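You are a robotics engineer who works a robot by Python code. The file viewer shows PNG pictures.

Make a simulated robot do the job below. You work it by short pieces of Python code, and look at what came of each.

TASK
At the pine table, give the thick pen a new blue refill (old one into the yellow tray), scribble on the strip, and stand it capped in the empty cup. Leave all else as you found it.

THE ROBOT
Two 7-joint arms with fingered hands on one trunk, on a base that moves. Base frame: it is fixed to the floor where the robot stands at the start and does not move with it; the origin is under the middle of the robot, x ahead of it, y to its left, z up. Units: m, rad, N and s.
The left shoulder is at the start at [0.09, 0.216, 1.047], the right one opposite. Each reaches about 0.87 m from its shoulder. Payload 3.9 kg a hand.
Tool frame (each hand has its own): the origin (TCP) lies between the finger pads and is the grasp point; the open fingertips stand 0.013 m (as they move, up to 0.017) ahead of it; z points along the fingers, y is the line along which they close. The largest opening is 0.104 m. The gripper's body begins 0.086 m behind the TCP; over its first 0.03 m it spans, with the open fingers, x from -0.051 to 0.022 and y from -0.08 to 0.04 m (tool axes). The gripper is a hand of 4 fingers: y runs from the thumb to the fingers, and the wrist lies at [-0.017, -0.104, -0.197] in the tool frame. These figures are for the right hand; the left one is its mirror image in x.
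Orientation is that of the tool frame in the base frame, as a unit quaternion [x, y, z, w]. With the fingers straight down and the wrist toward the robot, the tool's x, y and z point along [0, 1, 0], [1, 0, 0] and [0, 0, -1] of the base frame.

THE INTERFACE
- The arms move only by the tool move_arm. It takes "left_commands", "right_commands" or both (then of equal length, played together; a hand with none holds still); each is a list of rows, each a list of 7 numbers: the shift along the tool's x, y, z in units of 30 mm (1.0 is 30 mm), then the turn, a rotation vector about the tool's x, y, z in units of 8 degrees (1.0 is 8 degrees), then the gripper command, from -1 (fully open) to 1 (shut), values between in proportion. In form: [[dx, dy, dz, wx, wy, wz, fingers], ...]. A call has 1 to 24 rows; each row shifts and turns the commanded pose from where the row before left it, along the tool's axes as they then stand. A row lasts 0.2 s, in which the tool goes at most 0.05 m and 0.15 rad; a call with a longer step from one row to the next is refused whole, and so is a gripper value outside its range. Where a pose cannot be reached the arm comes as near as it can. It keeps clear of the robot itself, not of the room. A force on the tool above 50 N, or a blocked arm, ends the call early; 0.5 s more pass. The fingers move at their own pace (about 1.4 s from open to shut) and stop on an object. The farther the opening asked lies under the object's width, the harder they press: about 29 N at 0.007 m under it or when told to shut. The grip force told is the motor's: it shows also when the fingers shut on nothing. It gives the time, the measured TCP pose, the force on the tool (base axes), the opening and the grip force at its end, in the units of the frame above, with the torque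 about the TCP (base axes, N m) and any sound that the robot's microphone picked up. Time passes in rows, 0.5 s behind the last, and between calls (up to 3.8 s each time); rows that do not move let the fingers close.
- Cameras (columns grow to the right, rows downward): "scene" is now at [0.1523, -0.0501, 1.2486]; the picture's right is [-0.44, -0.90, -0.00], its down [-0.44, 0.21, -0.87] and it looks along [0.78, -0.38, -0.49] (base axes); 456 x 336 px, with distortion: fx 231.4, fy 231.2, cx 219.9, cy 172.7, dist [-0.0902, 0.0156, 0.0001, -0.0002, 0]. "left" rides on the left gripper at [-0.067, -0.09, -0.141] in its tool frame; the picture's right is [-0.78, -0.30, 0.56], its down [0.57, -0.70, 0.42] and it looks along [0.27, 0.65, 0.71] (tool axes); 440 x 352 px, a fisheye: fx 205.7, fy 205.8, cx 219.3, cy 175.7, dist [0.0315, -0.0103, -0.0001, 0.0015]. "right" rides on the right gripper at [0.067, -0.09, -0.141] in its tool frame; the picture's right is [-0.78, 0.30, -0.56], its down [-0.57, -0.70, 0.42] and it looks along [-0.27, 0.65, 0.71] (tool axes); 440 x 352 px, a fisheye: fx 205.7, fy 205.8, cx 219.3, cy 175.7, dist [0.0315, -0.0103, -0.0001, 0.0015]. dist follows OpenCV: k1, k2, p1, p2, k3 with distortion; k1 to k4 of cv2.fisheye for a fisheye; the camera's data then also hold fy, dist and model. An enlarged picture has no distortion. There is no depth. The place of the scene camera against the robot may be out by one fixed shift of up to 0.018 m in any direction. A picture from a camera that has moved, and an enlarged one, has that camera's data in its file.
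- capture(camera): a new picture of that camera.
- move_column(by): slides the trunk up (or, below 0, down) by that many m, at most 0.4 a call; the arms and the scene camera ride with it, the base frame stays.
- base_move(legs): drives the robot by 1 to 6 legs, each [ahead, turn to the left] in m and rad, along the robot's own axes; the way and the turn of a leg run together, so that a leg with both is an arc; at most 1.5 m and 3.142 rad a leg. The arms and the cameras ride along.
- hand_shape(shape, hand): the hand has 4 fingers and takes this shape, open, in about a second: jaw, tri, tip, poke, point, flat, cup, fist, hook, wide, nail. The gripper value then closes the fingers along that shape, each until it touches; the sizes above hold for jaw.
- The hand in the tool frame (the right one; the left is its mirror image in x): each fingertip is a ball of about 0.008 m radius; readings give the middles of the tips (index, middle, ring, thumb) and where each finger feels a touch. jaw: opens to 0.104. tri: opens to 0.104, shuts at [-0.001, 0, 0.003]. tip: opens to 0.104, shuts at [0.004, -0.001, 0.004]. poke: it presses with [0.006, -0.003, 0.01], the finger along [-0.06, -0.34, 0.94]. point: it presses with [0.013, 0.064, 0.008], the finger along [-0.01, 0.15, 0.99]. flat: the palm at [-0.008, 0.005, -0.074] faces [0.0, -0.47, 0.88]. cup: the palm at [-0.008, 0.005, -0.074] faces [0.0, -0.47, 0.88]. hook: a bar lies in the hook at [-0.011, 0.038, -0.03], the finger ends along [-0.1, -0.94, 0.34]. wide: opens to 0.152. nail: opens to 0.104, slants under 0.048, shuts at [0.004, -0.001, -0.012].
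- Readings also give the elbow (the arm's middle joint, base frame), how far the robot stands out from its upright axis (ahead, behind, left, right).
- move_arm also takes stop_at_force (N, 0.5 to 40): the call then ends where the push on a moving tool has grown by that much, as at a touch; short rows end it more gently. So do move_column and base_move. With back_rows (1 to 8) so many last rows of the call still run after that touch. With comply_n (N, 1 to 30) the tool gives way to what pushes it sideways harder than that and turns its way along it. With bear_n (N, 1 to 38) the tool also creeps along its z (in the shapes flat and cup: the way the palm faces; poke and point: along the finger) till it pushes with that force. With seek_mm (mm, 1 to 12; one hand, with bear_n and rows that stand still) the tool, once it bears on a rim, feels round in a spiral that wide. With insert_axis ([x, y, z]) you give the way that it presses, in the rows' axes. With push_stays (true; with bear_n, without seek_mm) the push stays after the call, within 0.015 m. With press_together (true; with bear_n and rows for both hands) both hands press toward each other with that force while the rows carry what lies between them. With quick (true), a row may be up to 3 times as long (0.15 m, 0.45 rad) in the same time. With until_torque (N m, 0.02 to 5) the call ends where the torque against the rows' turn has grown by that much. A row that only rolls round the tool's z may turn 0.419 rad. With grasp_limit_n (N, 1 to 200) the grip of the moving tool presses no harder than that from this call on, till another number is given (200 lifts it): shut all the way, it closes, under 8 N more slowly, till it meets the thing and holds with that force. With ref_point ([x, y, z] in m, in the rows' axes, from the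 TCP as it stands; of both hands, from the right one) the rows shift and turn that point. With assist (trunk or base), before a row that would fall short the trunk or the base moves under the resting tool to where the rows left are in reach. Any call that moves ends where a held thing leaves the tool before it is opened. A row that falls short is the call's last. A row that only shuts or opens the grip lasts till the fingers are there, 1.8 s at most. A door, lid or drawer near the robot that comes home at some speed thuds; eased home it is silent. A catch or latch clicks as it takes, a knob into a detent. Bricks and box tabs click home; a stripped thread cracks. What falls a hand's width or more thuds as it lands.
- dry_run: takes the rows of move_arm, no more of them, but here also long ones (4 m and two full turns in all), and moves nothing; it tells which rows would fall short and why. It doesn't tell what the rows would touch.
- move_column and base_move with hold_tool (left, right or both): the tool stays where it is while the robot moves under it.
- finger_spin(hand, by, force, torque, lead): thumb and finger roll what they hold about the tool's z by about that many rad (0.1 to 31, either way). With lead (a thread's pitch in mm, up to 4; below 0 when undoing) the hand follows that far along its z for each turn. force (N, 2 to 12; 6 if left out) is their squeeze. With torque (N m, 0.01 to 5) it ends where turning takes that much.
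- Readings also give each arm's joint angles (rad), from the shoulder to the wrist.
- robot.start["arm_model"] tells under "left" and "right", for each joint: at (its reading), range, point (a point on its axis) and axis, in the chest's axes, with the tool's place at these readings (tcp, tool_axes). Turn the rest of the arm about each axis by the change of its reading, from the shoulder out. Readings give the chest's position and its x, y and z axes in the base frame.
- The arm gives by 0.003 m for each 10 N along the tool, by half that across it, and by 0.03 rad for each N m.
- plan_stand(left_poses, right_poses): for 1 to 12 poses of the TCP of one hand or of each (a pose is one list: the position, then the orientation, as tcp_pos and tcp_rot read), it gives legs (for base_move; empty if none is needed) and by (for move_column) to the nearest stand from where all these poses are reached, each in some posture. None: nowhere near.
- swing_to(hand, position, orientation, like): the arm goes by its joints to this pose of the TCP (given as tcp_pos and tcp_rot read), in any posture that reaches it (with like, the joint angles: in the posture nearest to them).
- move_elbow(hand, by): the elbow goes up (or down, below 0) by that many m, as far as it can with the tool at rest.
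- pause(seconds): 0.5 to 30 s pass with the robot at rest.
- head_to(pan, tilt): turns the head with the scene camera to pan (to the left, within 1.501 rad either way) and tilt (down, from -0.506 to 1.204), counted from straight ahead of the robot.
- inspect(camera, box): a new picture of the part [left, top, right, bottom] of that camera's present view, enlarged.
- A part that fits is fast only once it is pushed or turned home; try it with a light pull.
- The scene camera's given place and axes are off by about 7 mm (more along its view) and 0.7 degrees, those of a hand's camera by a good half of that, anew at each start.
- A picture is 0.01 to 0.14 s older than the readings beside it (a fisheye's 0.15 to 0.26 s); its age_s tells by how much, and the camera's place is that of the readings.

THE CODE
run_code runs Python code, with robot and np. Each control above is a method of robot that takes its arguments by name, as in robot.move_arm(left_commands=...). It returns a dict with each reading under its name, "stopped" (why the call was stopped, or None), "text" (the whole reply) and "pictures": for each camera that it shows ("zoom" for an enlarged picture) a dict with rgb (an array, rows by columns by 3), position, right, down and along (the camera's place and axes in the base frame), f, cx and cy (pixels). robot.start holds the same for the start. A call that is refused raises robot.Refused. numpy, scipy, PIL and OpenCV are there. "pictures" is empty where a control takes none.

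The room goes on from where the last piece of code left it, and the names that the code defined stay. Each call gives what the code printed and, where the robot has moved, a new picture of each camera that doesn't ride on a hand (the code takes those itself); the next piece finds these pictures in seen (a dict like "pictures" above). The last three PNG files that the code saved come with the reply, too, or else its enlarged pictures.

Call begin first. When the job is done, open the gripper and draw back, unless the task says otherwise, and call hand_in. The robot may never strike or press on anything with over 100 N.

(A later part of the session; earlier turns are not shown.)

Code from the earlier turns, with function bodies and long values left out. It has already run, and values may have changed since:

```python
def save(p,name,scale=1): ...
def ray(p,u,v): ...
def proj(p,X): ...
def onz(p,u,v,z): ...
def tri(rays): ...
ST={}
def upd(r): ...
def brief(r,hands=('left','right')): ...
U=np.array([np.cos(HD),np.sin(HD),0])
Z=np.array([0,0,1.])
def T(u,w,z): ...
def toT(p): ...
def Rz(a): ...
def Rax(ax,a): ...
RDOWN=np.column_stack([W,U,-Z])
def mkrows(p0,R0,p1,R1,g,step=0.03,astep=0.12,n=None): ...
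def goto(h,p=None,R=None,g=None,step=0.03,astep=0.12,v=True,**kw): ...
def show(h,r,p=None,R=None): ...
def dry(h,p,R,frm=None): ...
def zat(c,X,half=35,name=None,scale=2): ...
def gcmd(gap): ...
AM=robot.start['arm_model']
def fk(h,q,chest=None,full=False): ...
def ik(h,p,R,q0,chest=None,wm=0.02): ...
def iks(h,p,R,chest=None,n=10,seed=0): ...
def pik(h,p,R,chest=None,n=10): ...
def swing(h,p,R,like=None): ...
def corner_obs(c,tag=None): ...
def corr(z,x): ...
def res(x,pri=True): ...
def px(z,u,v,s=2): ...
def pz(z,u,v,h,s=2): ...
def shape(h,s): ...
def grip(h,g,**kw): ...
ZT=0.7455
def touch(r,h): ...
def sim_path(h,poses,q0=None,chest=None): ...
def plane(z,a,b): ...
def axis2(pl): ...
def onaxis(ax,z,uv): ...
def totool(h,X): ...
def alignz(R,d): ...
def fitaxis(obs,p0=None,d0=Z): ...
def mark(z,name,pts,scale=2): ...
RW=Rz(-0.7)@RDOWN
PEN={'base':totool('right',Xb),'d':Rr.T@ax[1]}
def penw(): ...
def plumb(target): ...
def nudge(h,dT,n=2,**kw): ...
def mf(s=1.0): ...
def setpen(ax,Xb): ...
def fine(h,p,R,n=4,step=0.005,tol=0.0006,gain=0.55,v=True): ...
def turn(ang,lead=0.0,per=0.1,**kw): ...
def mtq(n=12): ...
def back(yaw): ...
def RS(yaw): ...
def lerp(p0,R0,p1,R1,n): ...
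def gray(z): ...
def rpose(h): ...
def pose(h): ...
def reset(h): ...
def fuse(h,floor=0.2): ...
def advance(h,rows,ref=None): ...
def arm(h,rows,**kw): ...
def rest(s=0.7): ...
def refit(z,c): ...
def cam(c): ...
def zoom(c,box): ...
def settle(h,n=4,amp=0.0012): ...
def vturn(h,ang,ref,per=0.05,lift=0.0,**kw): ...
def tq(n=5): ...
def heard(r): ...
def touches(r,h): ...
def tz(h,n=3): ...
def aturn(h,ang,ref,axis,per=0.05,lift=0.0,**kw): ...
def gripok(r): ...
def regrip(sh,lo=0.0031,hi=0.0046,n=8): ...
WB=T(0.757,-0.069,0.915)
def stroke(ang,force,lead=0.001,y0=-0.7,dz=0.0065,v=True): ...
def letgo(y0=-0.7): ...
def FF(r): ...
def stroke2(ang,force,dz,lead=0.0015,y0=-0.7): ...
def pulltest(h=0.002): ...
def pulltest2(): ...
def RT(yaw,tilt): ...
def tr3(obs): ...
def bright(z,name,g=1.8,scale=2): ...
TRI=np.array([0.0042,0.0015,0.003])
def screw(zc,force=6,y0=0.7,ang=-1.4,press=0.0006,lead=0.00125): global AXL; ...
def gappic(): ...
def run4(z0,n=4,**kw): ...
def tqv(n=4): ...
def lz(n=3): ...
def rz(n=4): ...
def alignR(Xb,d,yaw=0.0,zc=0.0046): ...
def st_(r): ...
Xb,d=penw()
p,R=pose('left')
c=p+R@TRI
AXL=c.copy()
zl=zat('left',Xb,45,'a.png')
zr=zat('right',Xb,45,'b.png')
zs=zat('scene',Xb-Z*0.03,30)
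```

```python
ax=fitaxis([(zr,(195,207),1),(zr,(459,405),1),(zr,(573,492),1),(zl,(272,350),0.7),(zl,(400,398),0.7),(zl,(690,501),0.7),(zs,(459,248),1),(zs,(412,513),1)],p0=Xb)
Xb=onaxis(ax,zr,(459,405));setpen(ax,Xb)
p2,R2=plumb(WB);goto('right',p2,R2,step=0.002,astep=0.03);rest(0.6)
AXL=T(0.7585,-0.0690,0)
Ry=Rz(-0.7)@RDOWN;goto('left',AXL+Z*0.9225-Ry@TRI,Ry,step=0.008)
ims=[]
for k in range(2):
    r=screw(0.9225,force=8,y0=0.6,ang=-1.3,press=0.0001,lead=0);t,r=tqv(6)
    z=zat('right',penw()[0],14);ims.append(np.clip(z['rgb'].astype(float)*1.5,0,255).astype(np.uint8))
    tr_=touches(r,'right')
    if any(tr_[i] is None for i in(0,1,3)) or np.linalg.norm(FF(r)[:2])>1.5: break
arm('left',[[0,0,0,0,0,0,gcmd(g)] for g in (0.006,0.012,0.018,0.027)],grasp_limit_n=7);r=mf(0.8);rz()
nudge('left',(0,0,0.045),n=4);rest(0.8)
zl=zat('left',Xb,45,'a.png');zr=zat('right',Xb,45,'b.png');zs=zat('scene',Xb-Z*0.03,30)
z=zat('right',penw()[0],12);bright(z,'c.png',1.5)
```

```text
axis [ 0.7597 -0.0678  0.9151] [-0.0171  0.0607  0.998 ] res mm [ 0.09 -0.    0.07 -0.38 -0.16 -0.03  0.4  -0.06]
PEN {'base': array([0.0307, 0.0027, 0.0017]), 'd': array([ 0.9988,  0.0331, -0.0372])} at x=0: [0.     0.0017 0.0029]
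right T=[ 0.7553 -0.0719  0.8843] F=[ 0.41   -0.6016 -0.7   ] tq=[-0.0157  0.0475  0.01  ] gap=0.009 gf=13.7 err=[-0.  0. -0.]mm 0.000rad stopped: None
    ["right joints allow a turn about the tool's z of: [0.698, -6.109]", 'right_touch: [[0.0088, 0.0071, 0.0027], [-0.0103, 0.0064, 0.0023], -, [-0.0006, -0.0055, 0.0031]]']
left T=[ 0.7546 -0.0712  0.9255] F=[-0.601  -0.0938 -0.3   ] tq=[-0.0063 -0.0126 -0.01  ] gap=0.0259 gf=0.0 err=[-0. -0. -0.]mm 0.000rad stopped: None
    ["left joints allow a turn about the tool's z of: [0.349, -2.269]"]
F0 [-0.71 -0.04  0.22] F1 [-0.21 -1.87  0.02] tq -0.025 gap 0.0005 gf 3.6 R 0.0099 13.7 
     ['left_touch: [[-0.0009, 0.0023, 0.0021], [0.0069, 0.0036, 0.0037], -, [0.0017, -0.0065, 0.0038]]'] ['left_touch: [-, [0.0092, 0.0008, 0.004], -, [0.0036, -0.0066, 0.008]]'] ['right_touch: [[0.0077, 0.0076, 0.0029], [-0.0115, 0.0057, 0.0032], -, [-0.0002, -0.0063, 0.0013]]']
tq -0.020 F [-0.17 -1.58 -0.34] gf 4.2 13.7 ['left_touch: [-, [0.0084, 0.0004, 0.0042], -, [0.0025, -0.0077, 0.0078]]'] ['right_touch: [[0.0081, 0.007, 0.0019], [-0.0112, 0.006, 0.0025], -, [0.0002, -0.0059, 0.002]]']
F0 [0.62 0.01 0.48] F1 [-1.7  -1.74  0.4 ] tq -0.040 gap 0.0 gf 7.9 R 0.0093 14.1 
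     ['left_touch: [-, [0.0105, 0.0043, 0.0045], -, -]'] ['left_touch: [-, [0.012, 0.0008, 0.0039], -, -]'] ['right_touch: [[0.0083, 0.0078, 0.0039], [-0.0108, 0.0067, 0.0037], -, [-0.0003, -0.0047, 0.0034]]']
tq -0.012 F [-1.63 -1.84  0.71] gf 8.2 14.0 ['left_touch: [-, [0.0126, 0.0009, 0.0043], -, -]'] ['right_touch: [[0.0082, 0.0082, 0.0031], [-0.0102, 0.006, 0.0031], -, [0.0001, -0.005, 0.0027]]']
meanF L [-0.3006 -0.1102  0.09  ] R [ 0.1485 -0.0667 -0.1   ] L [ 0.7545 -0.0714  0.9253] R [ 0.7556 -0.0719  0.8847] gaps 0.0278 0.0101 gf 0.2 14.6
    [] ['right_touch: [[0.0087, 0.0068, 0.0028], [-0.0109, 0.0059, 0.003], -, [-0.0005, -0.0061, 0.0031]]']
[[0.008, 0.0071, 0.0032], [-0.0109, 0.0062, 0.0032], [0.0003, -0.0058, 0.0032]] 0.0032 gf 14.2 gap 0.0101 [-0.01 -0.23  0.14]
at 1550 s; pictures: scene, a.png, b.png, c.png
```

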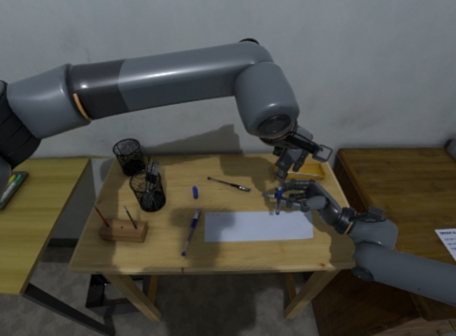

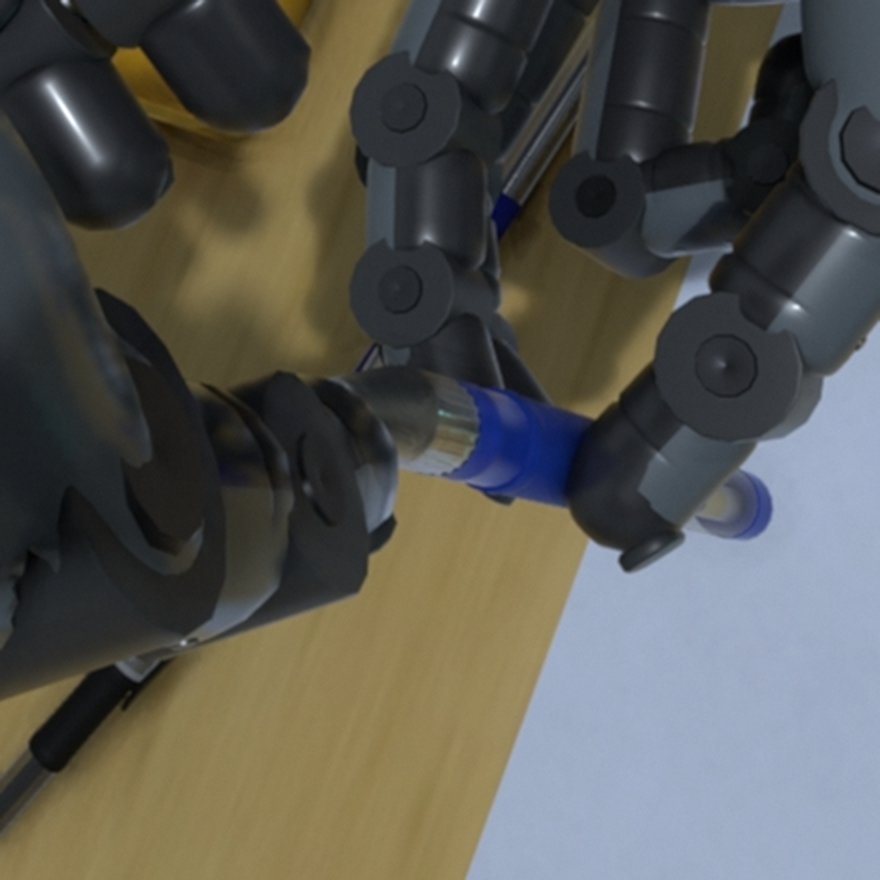

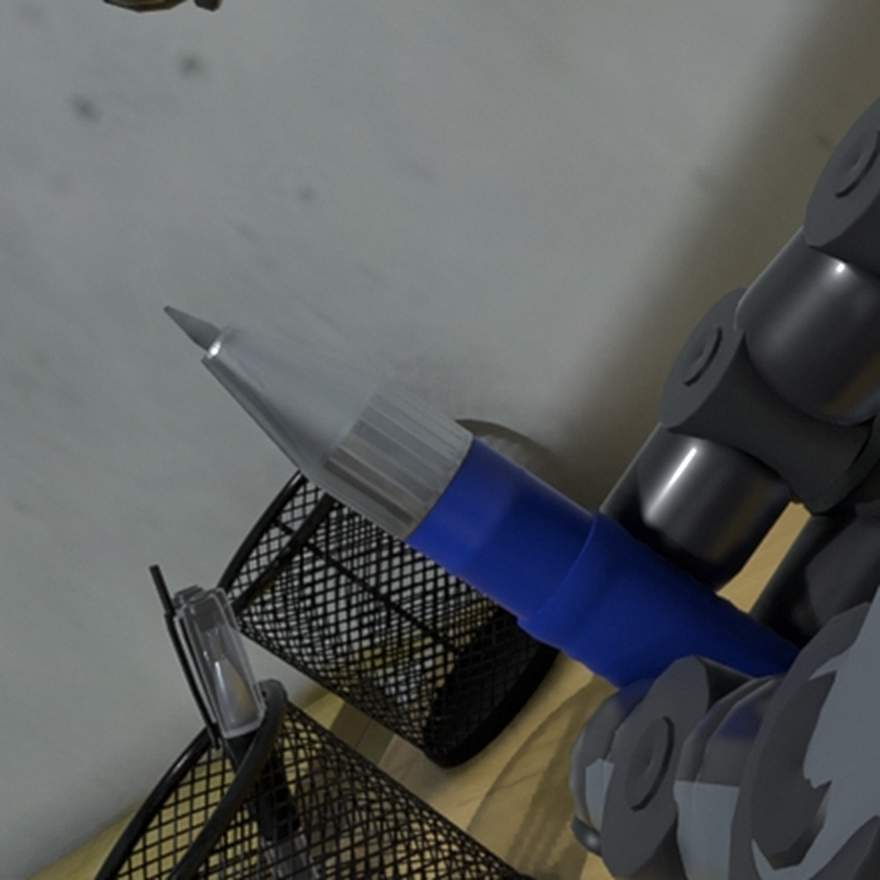

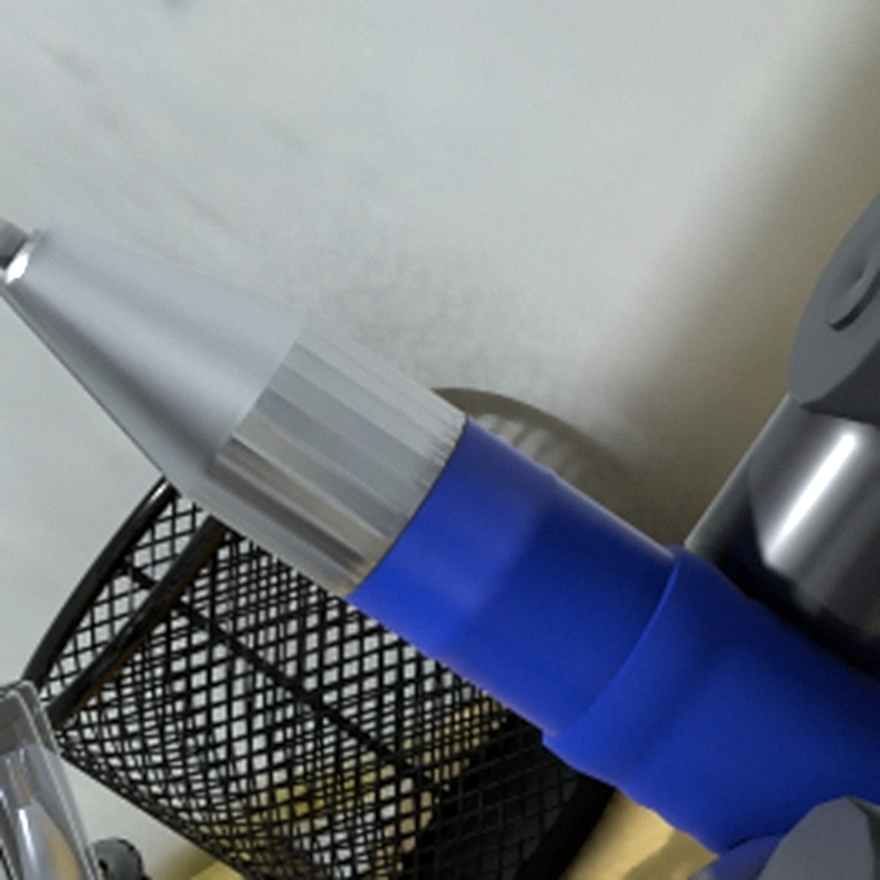

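```python
ax=fitaxis([(zr,(165,308),1),(zr,(439,488),1),(zr,(558,566),1),(zl,(442,428),0.7),(zl,(740,506),0.7)],p0=Xb)
Xb=onaxis(ax,zr,(439,488));setpen(ax,Xb);PTIP=totool('right',onaxis(ax,zr,(165,308)));print('tip',PTIP)
save(zs,'a.png',2)
def RWR(yaw,a): return Rz(yaw)@Rax(U,-a)@RDOWN
for yaw in (0.8,1.2,1.57,1.9):
    R=RWR(yaw,1.22);p=T(0.755,-0.08,ZT)-R@PTIP
    print(yaw,'pen',toT(R@PEN['d']).round(2),'cam',toT(p+R@np.array([0.067,-0.09,-0.141])).round(3),'wrist',toT(p+R@np.array([-0.017,-0.104,-0.197])).round(3))
    pik('right',p,R,n=8)
print(ST['right_joint angles'],np.array(AM['right']['range']))
```

```text
axis [ 0.7542 -0.0664  0.916 ] [-0.0128  0.0878  0.9961] res mm [-0.    0.01 -0.    0.   -0.  ]
PEN {'base': array([ 0.0302, -0.0005,  0.0043]), 'd': array([0.9985, 0.0209, 0.0514])} at x=0: [ 0.     -0.0011  0.0028]
tip [0.0594 0.0002 0.0058]
0.8 pen [-0.2   0.22 -0.96] cam [ 0.591 -0.047  0.789] wrist [ 0.565 -0.04   0.887]
    [ 0.15  0.75 -1.03  2.05 -0.83 -1.19  0.24] margin 0.46 elbow [ 0.39 -0.33  0.89]
    [-0.35  0.16 -0.36  2.27  2.59  0.72  2.38] margin 0.25 elbow [ 0.25 -0.19  0.84]
    [ 2.03  0.14 -2.47  2.07 -2.59  1.5  -1.52] margin 0.09 elbow [ 0.61 -0.06  1.23]
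1.2 pen [-0.27  0.13 -0.96] cam [ 0.591 -0.113  0.789] wrist [ 0.564 -0.118  0.887]
    [-0.45  0.06 -0.11  2.1  -2.44  0.48  1.09] margin 0.41 elbow [ 0.23 -0.17  0.85]
    [ 0.09  1.04 -0.96  2.11 -0.87 -0.68  0.36] margin 0.40 elbow [ 0.37 -0.39  0.95]
    [-0.21  0.7  -0.66  2.11 -0.73 -0.49 -0.14] margin 0.40 elbow [ 0.29 -0.33  0.89]
    [ 0.04  1.03 -0.6   2.31  2.86  0.68  2.97] margin 0.00 elbow [ 0.36 -0.4   0.96]
1.57 pen [-0.29  0.02 -0.96] cam [ 0.614 -0.17   0.789] wrist [ 0.591 -0.184  0.887]
    [-0.23  0.77 -0.34  1.97 -1.58  0.26  0.8 ] margin 0.54 elbow [ 0.29 -0.35  0.9 ]
    [-0.13  0.98 -0.56  2.   -1.16  0.03  0.52] margin 0.52 elbow [ 0.32 -0.39  0.94]
    [ 0.41  1.36 -1.14  2.01 -1.52 -0.33  1.28] margin 0.51 elbow [ 0.42 -0.43  1.05]
    [-0.15  0.96 -0.63  2.08 -0.51 -0.08 -0.19] margin 0.43 elbow [ 0.31 -0.38  0.94]
    [-0.27  0.74 -0.47  2.26  0.48 -0.32 -1.35] margin 0.26 elbow [ 0.28 -0.34  0.9 ]
1.9 pen [-0.29 -0.08 -0.96] cam [ 0.651 -0.211  0.789] wrist [ 0.633 -0.232  0.887]
    [-0.17  0.72 -0.27  1.83 -1.22  0.68  0.36] margin 0.68 elbow [ 0.31 -0.34  0.89]
    [-0.04  1.07 -0.61  1.92 -0.61  0.37 -0.03] margin 0.60 elbow [ 0.34 -0.4   0.96]
    [ 0.07  1.21 -0.8   2.02 -0.11  0.26 -0.45] margin 0.50 elbow [ 0.36 -0.42  1.  ]
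    [-0.24  0.43 -0.09  2.2   1.37 -0.94 -2.28] margin 0.32 elbow [ 0.28 -0.28  0.86]
    [ 0.34  1.4  -1.08  2.2   0.9   0.2  -1.31] margin 0.32 elbow [ 0.4  -0.43  1.06]
    [-0.19  0.78 -0.23  2.2   1.54 -0.63 -2.23] margin 0.31 elbow [ 0.3  -0.36  0.91]
    [ 1.79 -0.39  2.57  1.95 -0.41 -2.    2.52] margin 0.00 elbow [0.58 0.02 1.12]
[0.262, 1.361, -0.988, 2.059, 0.84, 0.51, 1.653] [[-1.1519  2.9671]
 [-0.4014  2.5656]
 [-2.5656  2.5656]
 [ 0.0349  2.5133]
 [-2.8623  2.8623]
 [-2.0071  2.0071]
 [-3.002   3.002 ]]
at 1550 s; pictures: a.png
```

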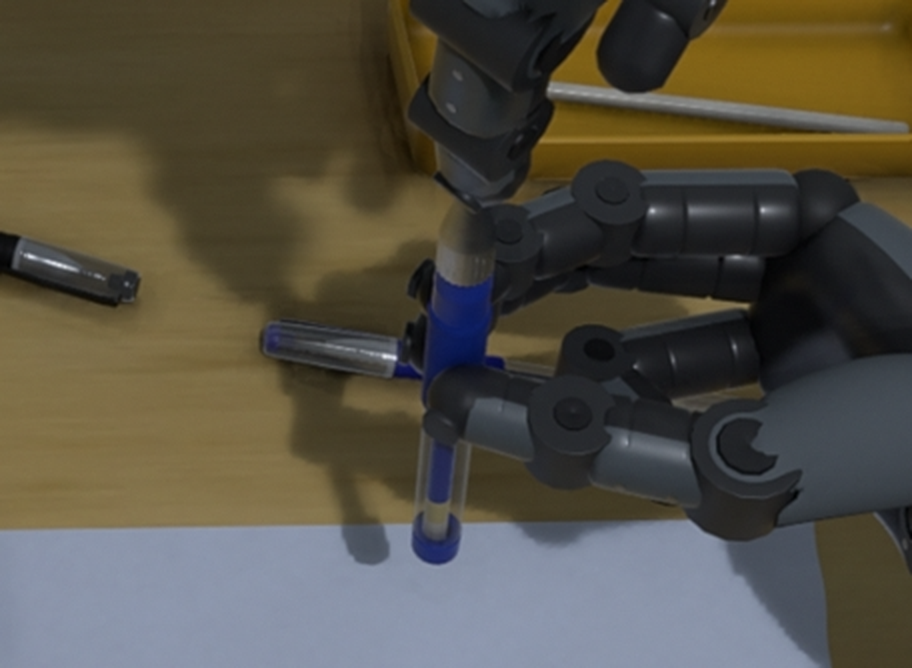

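```python
goto('left',T(0.76,0.0,1.0),RW,step=0.02);goto('left',T(0.77,0.16,0.97),Rz(-0.4)@RDOWN,step=0.03);print(ST['left_joint angles'])
p,R=pose('right');goto('right',T(0.74,-0.11,0.95),R,step=0.02)
RWT=RWR(1.9,1.22);pW=T(0.755,-0.08,ZT+0.13)-RWT@PTIP
q0=np.array(ST['right_joint angles']);q1,e,m=ik('right',pW,RWT,np.array([-0.17,0.72,-0.27,1.83,-1.22,0.68,0.36]));print(q0,q1,e,m)
for t in np.linspace(0,1,9):
    p,R=fk('right',q0+(q1-q0)*t);print(round(t,2),toT(p).round(3),'x',toT(R[:,0]).round(2),'z',toT(R[:,2]).round(2),'cam',toT(p+R@np.array([0.067,-0.09,-0.141])).round(2))
```

```text
left T=[0.76 0.   1.  ] F=[-0.1264  0.0635 -0.3   ] tq=[ 0.019   0.0063 -0.01  ] gap=0.0278 gf=0.0 err=[0. 0. 0.]mm 0.000rad stopped: None
    ["left joints allow a turn about the tool's z of: [0.175, -6.109]"]
left T=[0.77 0.16 0.97] F=[0.3493 0.8532 0.2   ] tq=[ 0.0222  0.0284 -0.03  ] gap=0.0278 gf=0.0 err=[0. 0. 0.]mm 0.000rad stopped: None
    ["left joints allow a turn about the tool's z of: [0.349, -5.76]"]
[1.386, 1.356, -1.18, 2.039, -1.778, 1.04, -2.445]
right T=[ 0.74 -0.11  0.95] F=[-0.191  -0.6954 -0.2   ] tq=[-0.0158  0.0158  0.01  ] gap=0.0092 gf=14.2 err=[ 0.  0. -0.]mm 0.000rad stopped: None
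    ["right joints allow a turn about the tool's z of: [0.524, -6.283]", 'right_touch: [[0.0078, 0.0067, 0.0033], [-0.0115, 0.0056, 0.0032], -, [-0.0003, -0.0048, 0.0035]]']
[ 0.19   1.637 -0.873  2.21   0.918  0.59   1.735] [-0.0727  1.0116 -0.1695  2.0738 -1.211   0.6191  0.7704] 5.663282279687262e-05 0.4394763979247398
0.0 [ 0.738 -0.11   0.948] x [-0.03  0.04  1.  ] z [ 0.01  1.   -0.04] cam [ 0.65 -0.25  1.02]
0.12 [ 0.721 -0.076  0.961] x [-0.35  0.16  0.92] z [-0.08  0.98 -0.21] cam [ 0.63 -0.22  1.02]
0.25 [ 0.706 -0.051  0.967] x [-0.65  0.24  0.72] z [-0.08  0.92 -0.38] cam [ 0.61 -0.19  1.02]
0.38 [ 0.697 -0.035  0.967] x [-0.86  0.28  0.43] z [ 0.02  0.85 -0.52] cam [ 0.59 -0.18  1.  ]
0.5 [ 0.696 -0.027  0.962] x [-0.96  0.28  0.08] z [ 0.18  0.77 -0.61] cam [ 0.59 -0.17  0.98]
0.62 [ 0.704 -0.027  0.955] x [-0.93  0.25 -0.28] z [ 0.38  0.67 -0.64] cam [ 0.59 -0.17  0.96]
0.75 [ 0.721 -0.034  0.947] x [-0.78  0.18 -0.59] z [ 0.58  0.56 -0.59] cam [ 0.61 -0.17  0.94]
0.88 [ 0.743 -0.05   0.939] x [-0.57  0.06 -0.82] z [ 0.76  0.43 -0.49] cam [ 0.63 -0.19  0.93]
1.0 [ 0.769 -0.075  0.933] x [-0.33 -0.11 -0.94] z [ 0.89  0.3  -0.34] cam [ 0.65 -0.21  0.92]
at 1554 s; pictures: scene
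```

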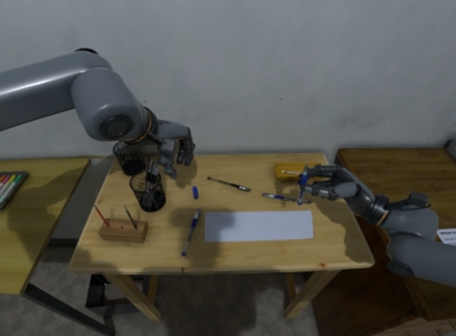

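```python
PATHW=[fk('right',q0+(q1-q0)*t) for t in np.linspace(0,1,5)]
for p,R in PATHW[1:-1]:
    r=goto('right',p,R,step=0.02,astep=0.1,v=False);heard(r);print(r['right_joint angles'],'REACH' if 'out of reach' in r['text'] else '')
r=goto('right',pW,RWT,step=0.02,astep=0.1);print(r['right_joint angles']);rest(0.6);rz()
zs0=zat('scene',T(0.76,-0.04,ZT),65,'a.png');save(cam('right'),'b.png',2)
```

```text
[0.257, 1.564, -0.853, 2.218, 0.559, 0.62, 1.349] 
[0.269, 1.534, -0.805, 2.232, 0.278, 0.586, 0.888] 
[0.182, 1.506, -0.681, 2.25, 0.023, 0.438, 0.421] 
right T=[ 0.7692 -0.0753  0.9333] F=[-0.128  -0.8852 -0.5   ] tq=[-0.019  -0.0063 -0.05  ] gap=0.0099 gf=14.1 err=[-0.  0. -0.]mm 0.000rad stopped: None
    ["right joints allow a turn about the tool's z of: [1.92, -4.014]", 'right_touch: [[0.0082, 0.0072, 0.0034], [-0.0113, 0.0059, 0.0031], -, [-0.0002, -0.0061, 0.0034]]']
[0.068, 1.456, -0.562, 2.217, -0.272, 0.236, 0.012]
[[0.0079, 0.0068, 0.0032], [-0.011, 0.0059, 0.0031], [-0.0002, -0.0063, 0.003]] 0.003 gf 14.2 gap 0.0099 [-0.13  0.12 -0.05]
at 1565 s; pictures: scene, a.png, b.png
```

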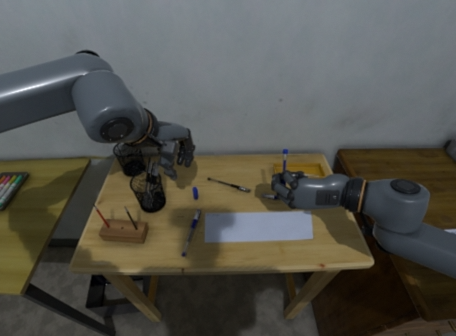

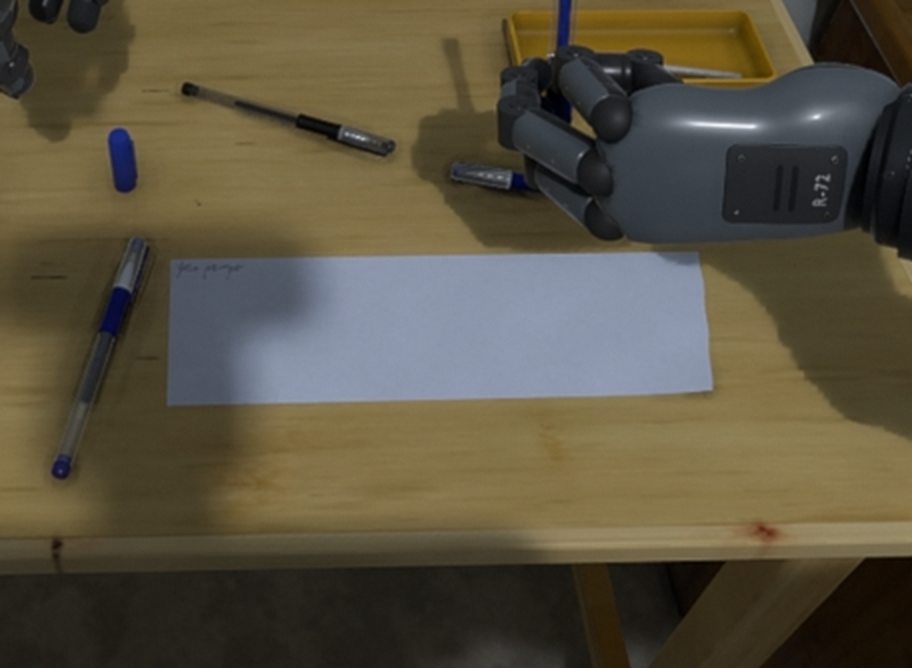

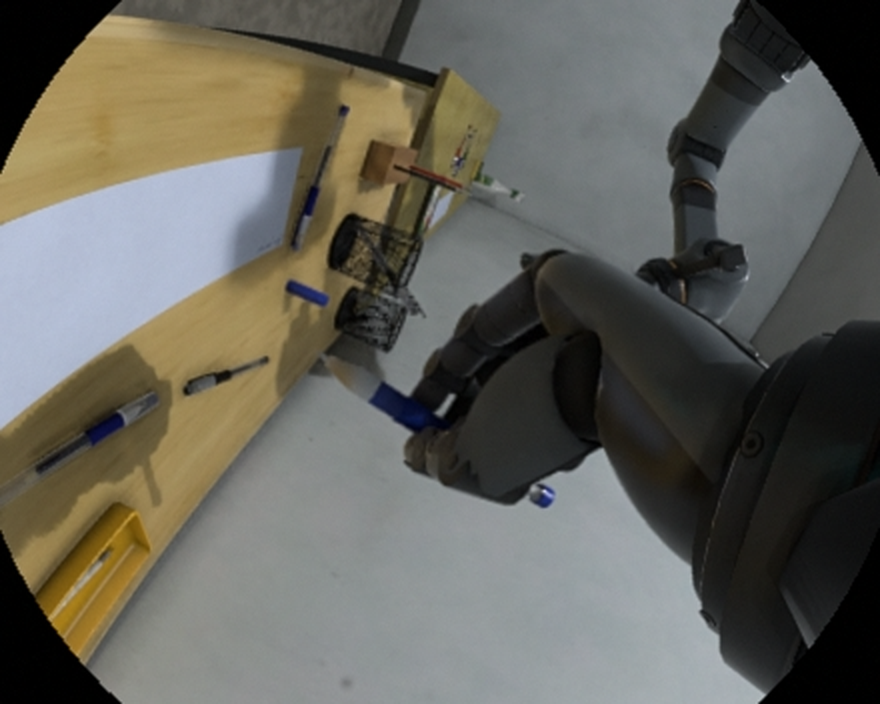

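```python
goto('right',T(0.76,-0.10,ZT+0.06)-RWT@PTIP,RWT,step=0.02)
r=upd(robot.move_elbow(hand='right',by=-0.11));reset('right');print(r['right_joint angles'],toT(np.array(r['right_elbow'])));settle('right',3)
RH=Rz(-0.45)@RDOWN
arm('left',[[0,0,0,0,0,0,gcmd(0.012)]],grasp_limit_n=5)
goto('left',T(0.755,0.075,0.90),RH,step=0.025)
r=goto('left',T(0.755,0.075,0.768),RH,step=0.02);print(r['left_joint angles'],r['left_fingertips'])
r=nudge('left',(0,0,-0.014),n=20,stop_at_force=3);heard(r);r=mf(1.0)
save(cam('left'),'a.png',2);save(cam('right'),'b.png',2)
```

```text
right T=[ 0.7742 -0.0953  0.8633] F=[ 0.0938 -0.601  -0.2   ] tq=[ 0.    0.   -0.01] gap=0.0099 gf=14.1 err=[-0.  0.  0.]mm 0.000rad stopped: None
    ["right joints allow a turn about the tool's z of: [1.92, -3.84]", 'right_touch: [[0.0074, 0.0072, 0.0027], [-0.0107, 0.006, 0.0022], -, [-0.0005, -0.0057, 0.0037]]']
[-0.152, 0.826, -0.175, 1.925, -1.208, 0.717, 0.518] [ 0.3161 -0.3656  0.9189]
left T=[0.755 0.075 0.9  ] F=[-0.2213  0.032  -0.1   ] tq=[-0.0063  0.019   0.02  ] gap=0.0114 gf=0.0 err=[-0. -0. -0.]mm 0.000rad stopped: None
    ["left joints allow a turn about the tool's z of: [0.349, -5.585]"]
left T=[0.755 0.075 0.768] F=[-0.2528  0.1269  0.5   ] tq=[ 0.0158 -0.0158 -0.04  ] gap=0.0114 gf=0.1 err=[-0. -0. -0.]mm 0.000rad stopped: None
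    ["left joints allow a turn about the tool's z of: [0.524, -5.76]"]
[1.182, 0.908, -1.405, 1.89, -2.356, 0.927, -2.096] [[-0.0082, 0.0142, 0.0046], [0.0106, 0.0148, 0.004], [0.0302, -0.0068, -0.0543], [-0.0003, -0.0135, 0.0025]]
    [] stopped in row 18 (left hand): the force on the tool changed by as much as was asked; the commanded pose now lies on the row's line, as far along as the tool got
meanF L [-0.101  0.114  0.55 ] R [ 0.1078  0.1516 -0.05  ] L [0.7542 0.0756 0.7581] R [ 0.7743 -0.0956  0.8644] gaps 0.0123 0.0083 gf 0.0 14.1
    [] ['right_touch: [[0.0083, 0.0076, 0.0021], [-0.0097, 0.006, 0.0035], -, [0.0, -0.0053, 0.0027]]']
at 1581 s; pictures: scene, a.png, b.png
```

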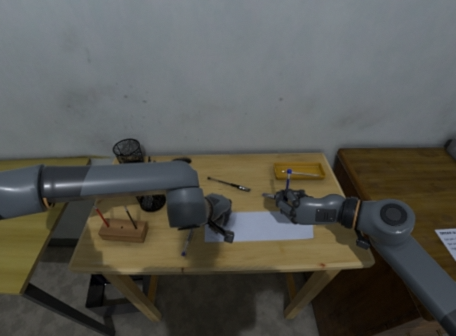

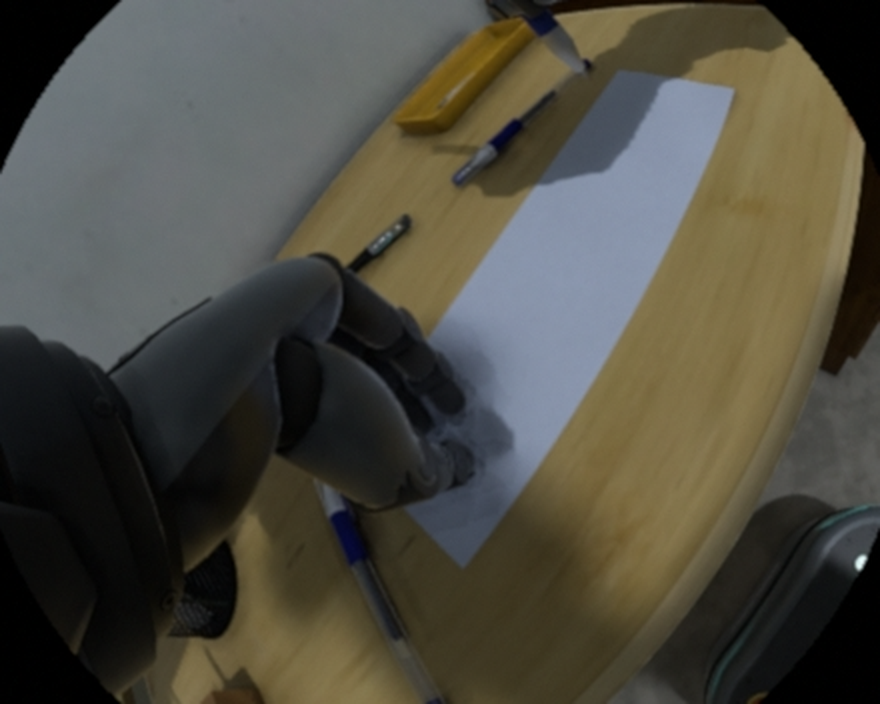

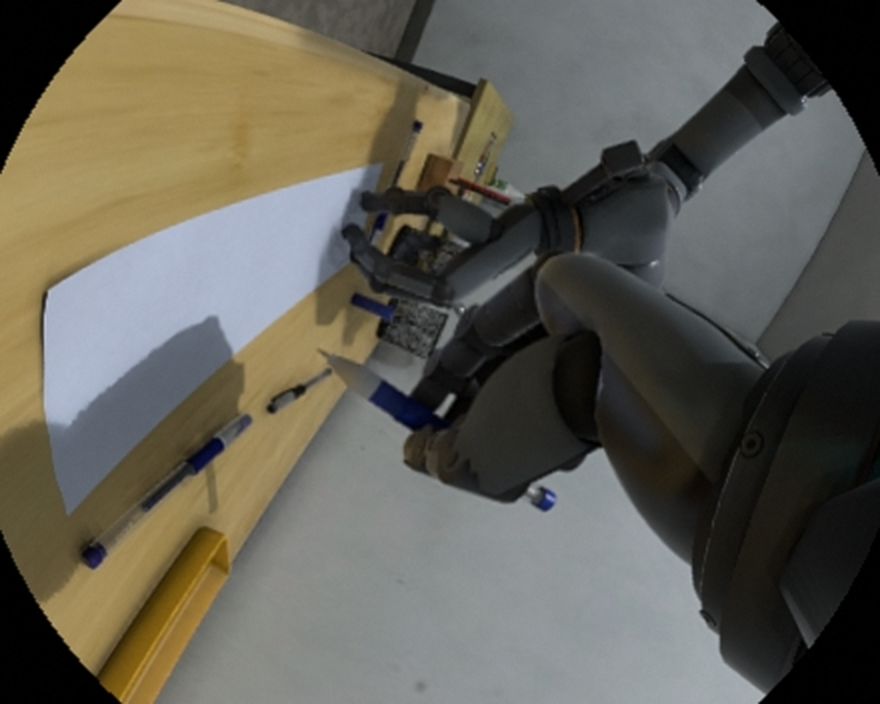

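```python
nudge('left',(0,0,-0.001),n=2);r=mf(1.0)
X0=T(0.745,-0.05,ZT)
goto('right',X0+Z*0.02-RWT@PTIP,RWT,step=0.01)
goto('right',X0+Z*0.006-RWT@PTIP,RWT,step=0.004,stop_at_force=2);rest(0.6)
def tipw():
    p,R=pose('right');return toT(p+R@PTIP)
for k in range(14):
    nudge('right',(0,0,-0.0007),n=1);r=rest(1.0);F=toT(np.array(r['right_mean force']));print(k,tipw(),F.round(2))
    if F[2]>0.8: break
mf(1.0)
zl=zat('left',X0,40,'a.png');zr=zat('right',X0+Z*0.015,50,'b.png')
```

```text
meanF L [0.5219 0.0781 2.71  ] R [ 0.0658 -0.3258 -0.08  ] L [0.7542 0.0756 0.7571] R [ 0.7743 -0.0956  0.8644] gaps 0.0124 0.0083 gf 0.1 14.0
    ['left_touch: [-, -, -, [-0.0046, -0.0189, 0.0135]]'] ['right_touch: [[0.0077, 0.0065, 0.0024], [-0.0114, 0.0055, 0.003], -, [-0.0001, -0.0041, 0.0031]]']
right T=[ 0.7592 -0.0453  0.8233] F=[ 0.1898  0.0629 -0.6   ] tq=[-0.0126  0.0063  0.02  ] gap=0.0087 gf=14.0 err=[-0. -0.  0.]mm 0.000rad stopped: None
    ["right joints allow a turn about the tool's z of: [1.571, -3.84]", 'right_touch: [[0.0081, 0.0066, 0.0033], [-0.0117, 0.0063, 0.0033], -, [-0.0012, -0.0058, 0.0033]]']
right T=[ 0.7592 -0.0453  0.8093] F=[-0.2528  0.1269 -0.5   ] tq=[0.0127 0.0569 0.02  ] gap=0.0085 gf=14.0 err=[-0.  0.  0.]mm 0.000rad stopped: None
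    ["right joints allow a turn about the tool's z of: [1.571, -3.84]", 'right_touch: [[0.0085, 0.007, 0.0036], [-0.0109, 0.0054, 0.0033], -, [-0.0009, -0.0063, 0.0025]]']
0 [ 0.7451 -0.0496  0.7507] [ 0.1  -0.06 -0.4 ]
1 [ 0.7451 -0.0496  0.75  ] [ 0.4   0.02 -0.31]
2 [ 0.7448 -0.0497  0.7494] [ 0.06  0.07 -0.02]
3 [ 0.7446 -0.0498  0.7486] [-0.1  -0.19 -0.03]
4 [ 0.7447 -0.0496  0.7477] [-0.06 -0.09 -0.41]
5 [ 0.7447 -0.0496  0.747 ] [-0.11 -0.21 -0.12]
6 [ 0.7447 -0.0498  0.7464] [ 0.26 -0.28 -0.05]
7 [ 0.7447 -0.0494  0.7457] [0.8  0.33 1.85]
meanF L [-0.276  -0.5023  2.38  ] R [0.4491 0.0435 1.29  ] L [0.7536 0.0762 0.7572] R [ 0.7589 -0.0448  0.8036] gaps 0.0127 0.0103 gf 0.1 14.0
    [] ['right_touch: [[0.0082, 0.0068, 0.0025], [-0.0101, 0.006, 0.0031], -, [-0.0009, -0.0061, 0.004]]']
at 1599 s; pictures: scene, a.png, b.png
```

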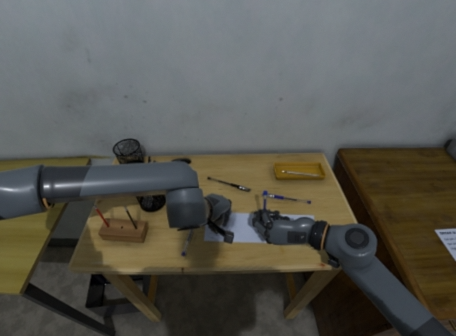

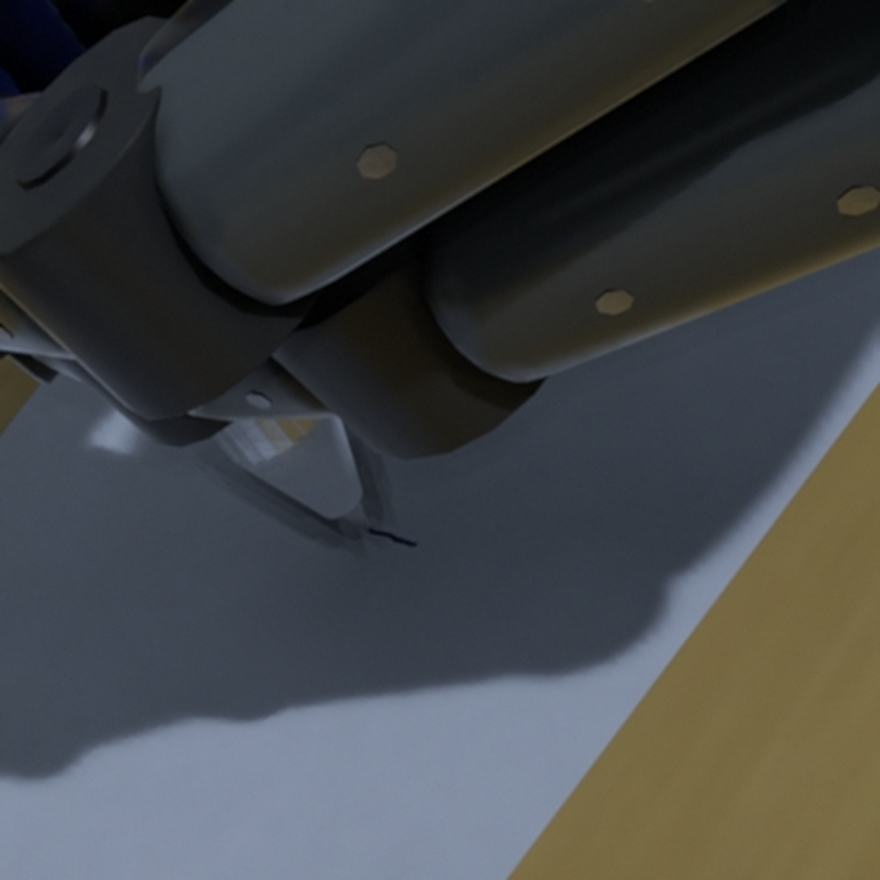

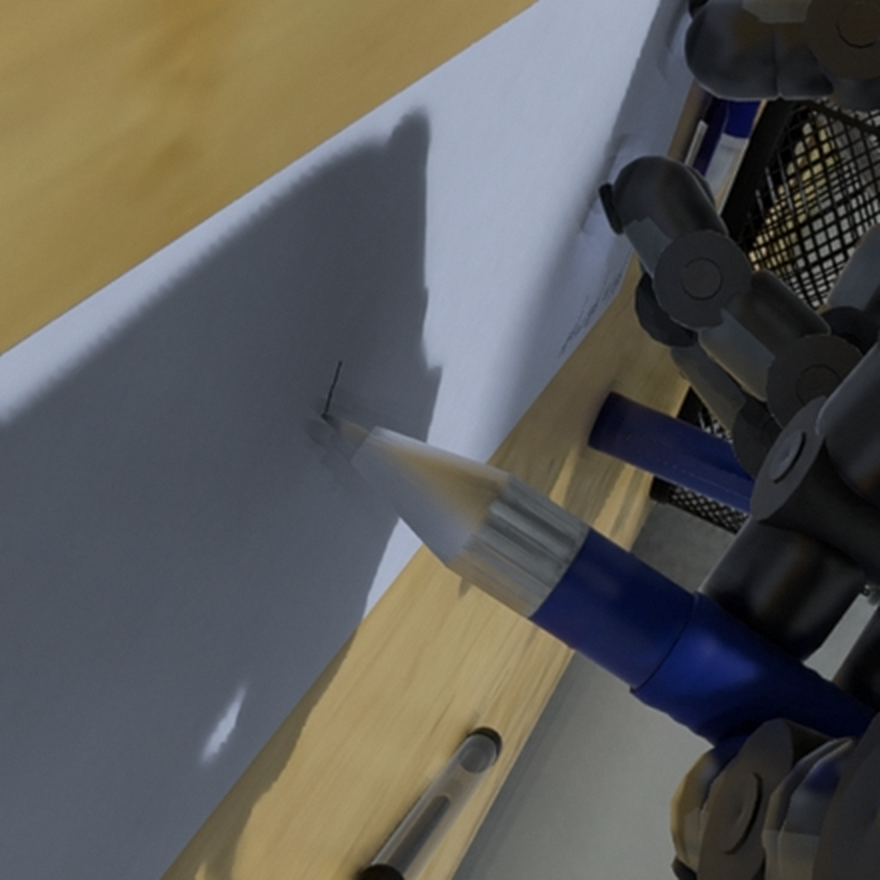

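```python
def stroke(du,dw,dz=0.0,step=0.005):
    n=int(np.ceil(np.hypot(du,dw)/step));r=nudge('right',(du,dw,dz),n=n,stop_at_force=5);heard(r)
    r=rest(0.8);F=toT(np.array(r['right_mean force']));print(tipw().round(4),'F',F.round(2),'L',toT(np.array(r['left_mean force'])).round(1),touch(r,'right'));return F,r
F,r=stroke(0.004,-0.06)
F,r=stroke(0.004,0.06,dz=float(np.clip((F[2]-1.2)*0.0004,-0.0004,0.0006)))
zl=zat('left',T(0.75,-0.08,ZT),50,'a.png');zr=zat('right',T(0.75,-0.08,ZT+0.01),80,'b.png')
```

```text
[ 0.7487 -0.1093  0.7459] F [0.28 0.11 0.44] L [-0.4 -0.   2.3] ['right_touch: [[0.0082, 0.0073, 0.003], [-0.012, 0.0053, 0.0032], -, [-0.0004, -0.006, 0.0029]]']
[ 0.7525 -0.0493  0.7456] F [-0.17 -0.05  0.31] L [-0.3  0.1  2.5] ['right_touch: [[0.0075, 0.007, 0.003], [-0.0103, 0.0067, 0.0031], -, [-0.0005, -0.005, 0.0031]]']
at 1607 s; pictures: scene, a.png, b.png
```

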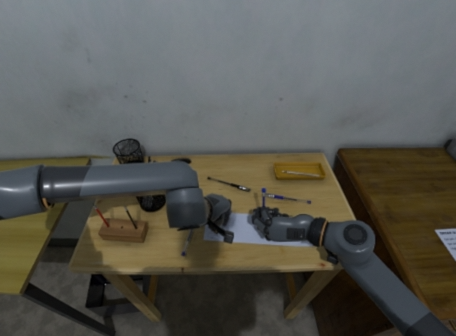

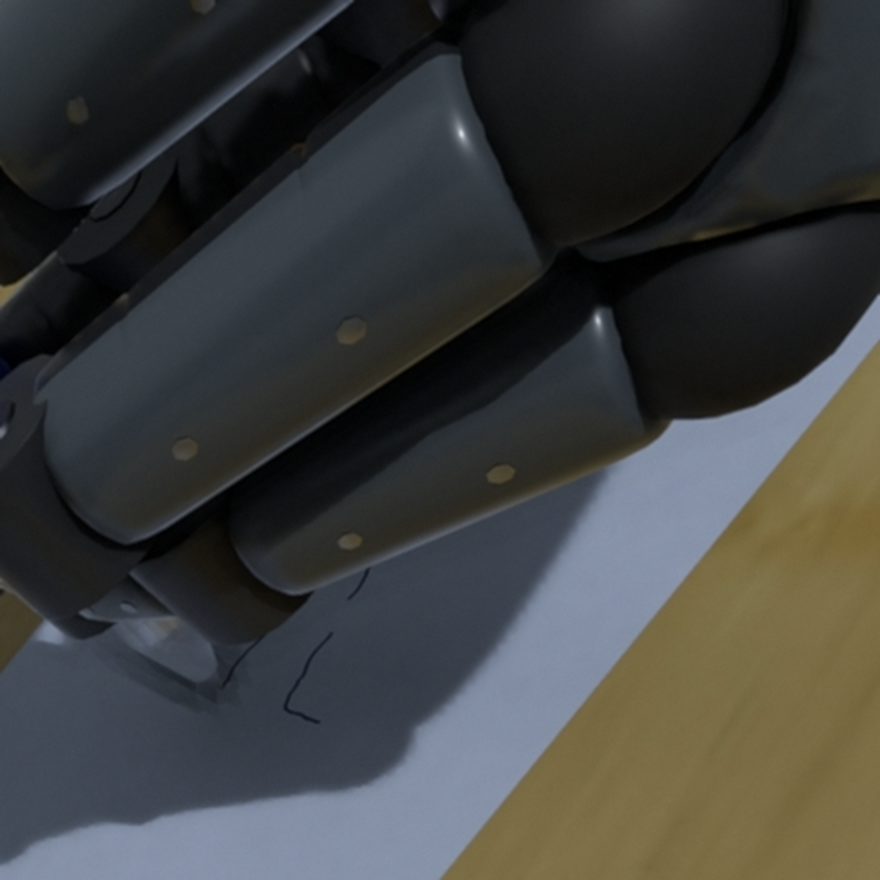

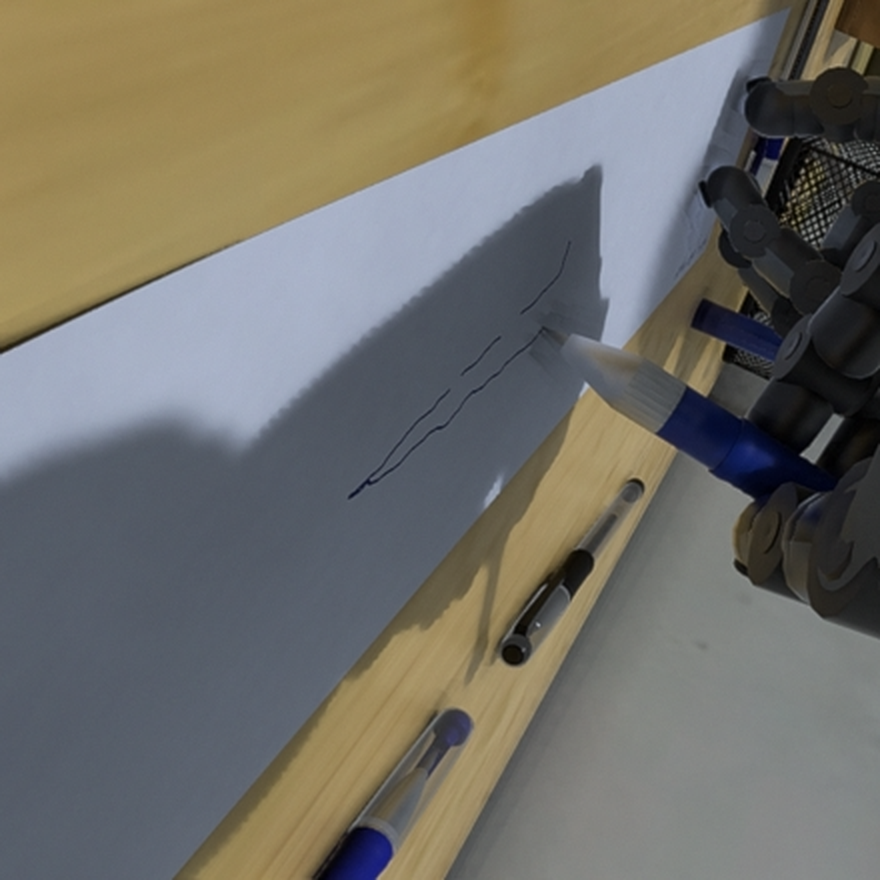

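```python
for k in range(6):
    F,r=stroke(0.004,-0.06 if k%2==0 else 0.06,dz=float(np.clip((F[2]-0.8)*0.0004,-0.0003,0.0005)))
    tr_=touches(r,'right')
    if any(tr_[i] is None for i in(0,1,3)): print('grip?');break
nudge('right',(0,0,0.012),n=3)
goto('right',T(0.76,-0.10,ZT+0.13)-RWT@PTIP,RWT,step=0.02)
nudge('left',(0,0,0.05),n=5);rest(0.8);rz()
zl=zat('left',T(0.76,-0.08,ZT),35,'a.png');zs=zat('scene',T(0.76,-0.04,ZT),65,'b.png')
```

```text
[ 0.7565 -0.1092  0.7453] F [0.27 0.16 0.97] L [-0.4  0.   2.2] ['right_touch: [[0.0081, 0.0069, 0.0037], [-0.011, 0.0063, 0.0027], -, [-0.0007, -0.0054, 0.0034]]']
[ 0.7606 -0.0493  0.7453] F [-0.01 -0.03  0.36] L [-0.3 -0.3  2.7] ['right_touch: [[0.0078, 0.0073, 0.0028], [-0.0108, 0.0067, 0.003], -, [-0.0008, -0.0054, 0.0023]]']
[ 0.7648 -0.1093  0.7453] F [0.02 0.34 0.5 ] L [-0.   0.1  2.3] ['right_touch: [[0.0081, 0.0072, 0.0028], [-0.0106, 0.0065, 0.0021], -, [-0.0001, -0.0053, 0.0031]]']
[ 0.769  -0.0493  0.7453] F [-0.04  0.04 -0.05] L [-0.3 -0.7  2.1] ['right_touch: [[0.0078, 0.0067, 0.003], [-0.0105, 0.0056, 0.0026], -, [-0.0013, -0.0045, 0.0033]]']
[ 0.7733 -0.1092  0.7453] F [0.09 0.14 0.36] L [-0.4  0.5  2.2] ['right_touch: [[0.0084, 0.0073, 0.0044], [-0.0114, 0.0063, 0.0027], -, [-0.001, -0.0051, 0.0029]]']
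[ 0.7775 -0.049   0.745 ] F [ 0.2  -0.29  0.04] L [0.6 0.3 2.7] ['right_touch: [[0.0082, 0.0072, 0.0031], [-0.0101, 0.0061, 0.0026], -, [-0.0003, -0.0053, 0.0027]]']
right T=[ 0.7742 -0.0953  0.9333] F=[-0.0966 -0.9801 -0.3   ] tq=[-0.0063  0.019   0.02  ] gap=0.0091 gf=14.3 err=[ 0. -0.  0.]mm 0.000rad stopped: None
    ["right joints allow a turn about the tool's z of: [1.92, -2.793]", 'right_touch: [[0.0073, 0.0075, 0.003], [-0.0115, 0.006, 0.0028], -, [-0.0001, -0.0055, 0.0032]]']
[[0.0078, 0.0072, 0.0036], [-0.0108, 0.0062, 0.0026], [0.0, -0.0051, 0.003]] 0.003 gf 13.2 gap 0.0093 [-0.1   0.32  0.17]
at 1637 s; pictures: scene, a.png, b.png
```

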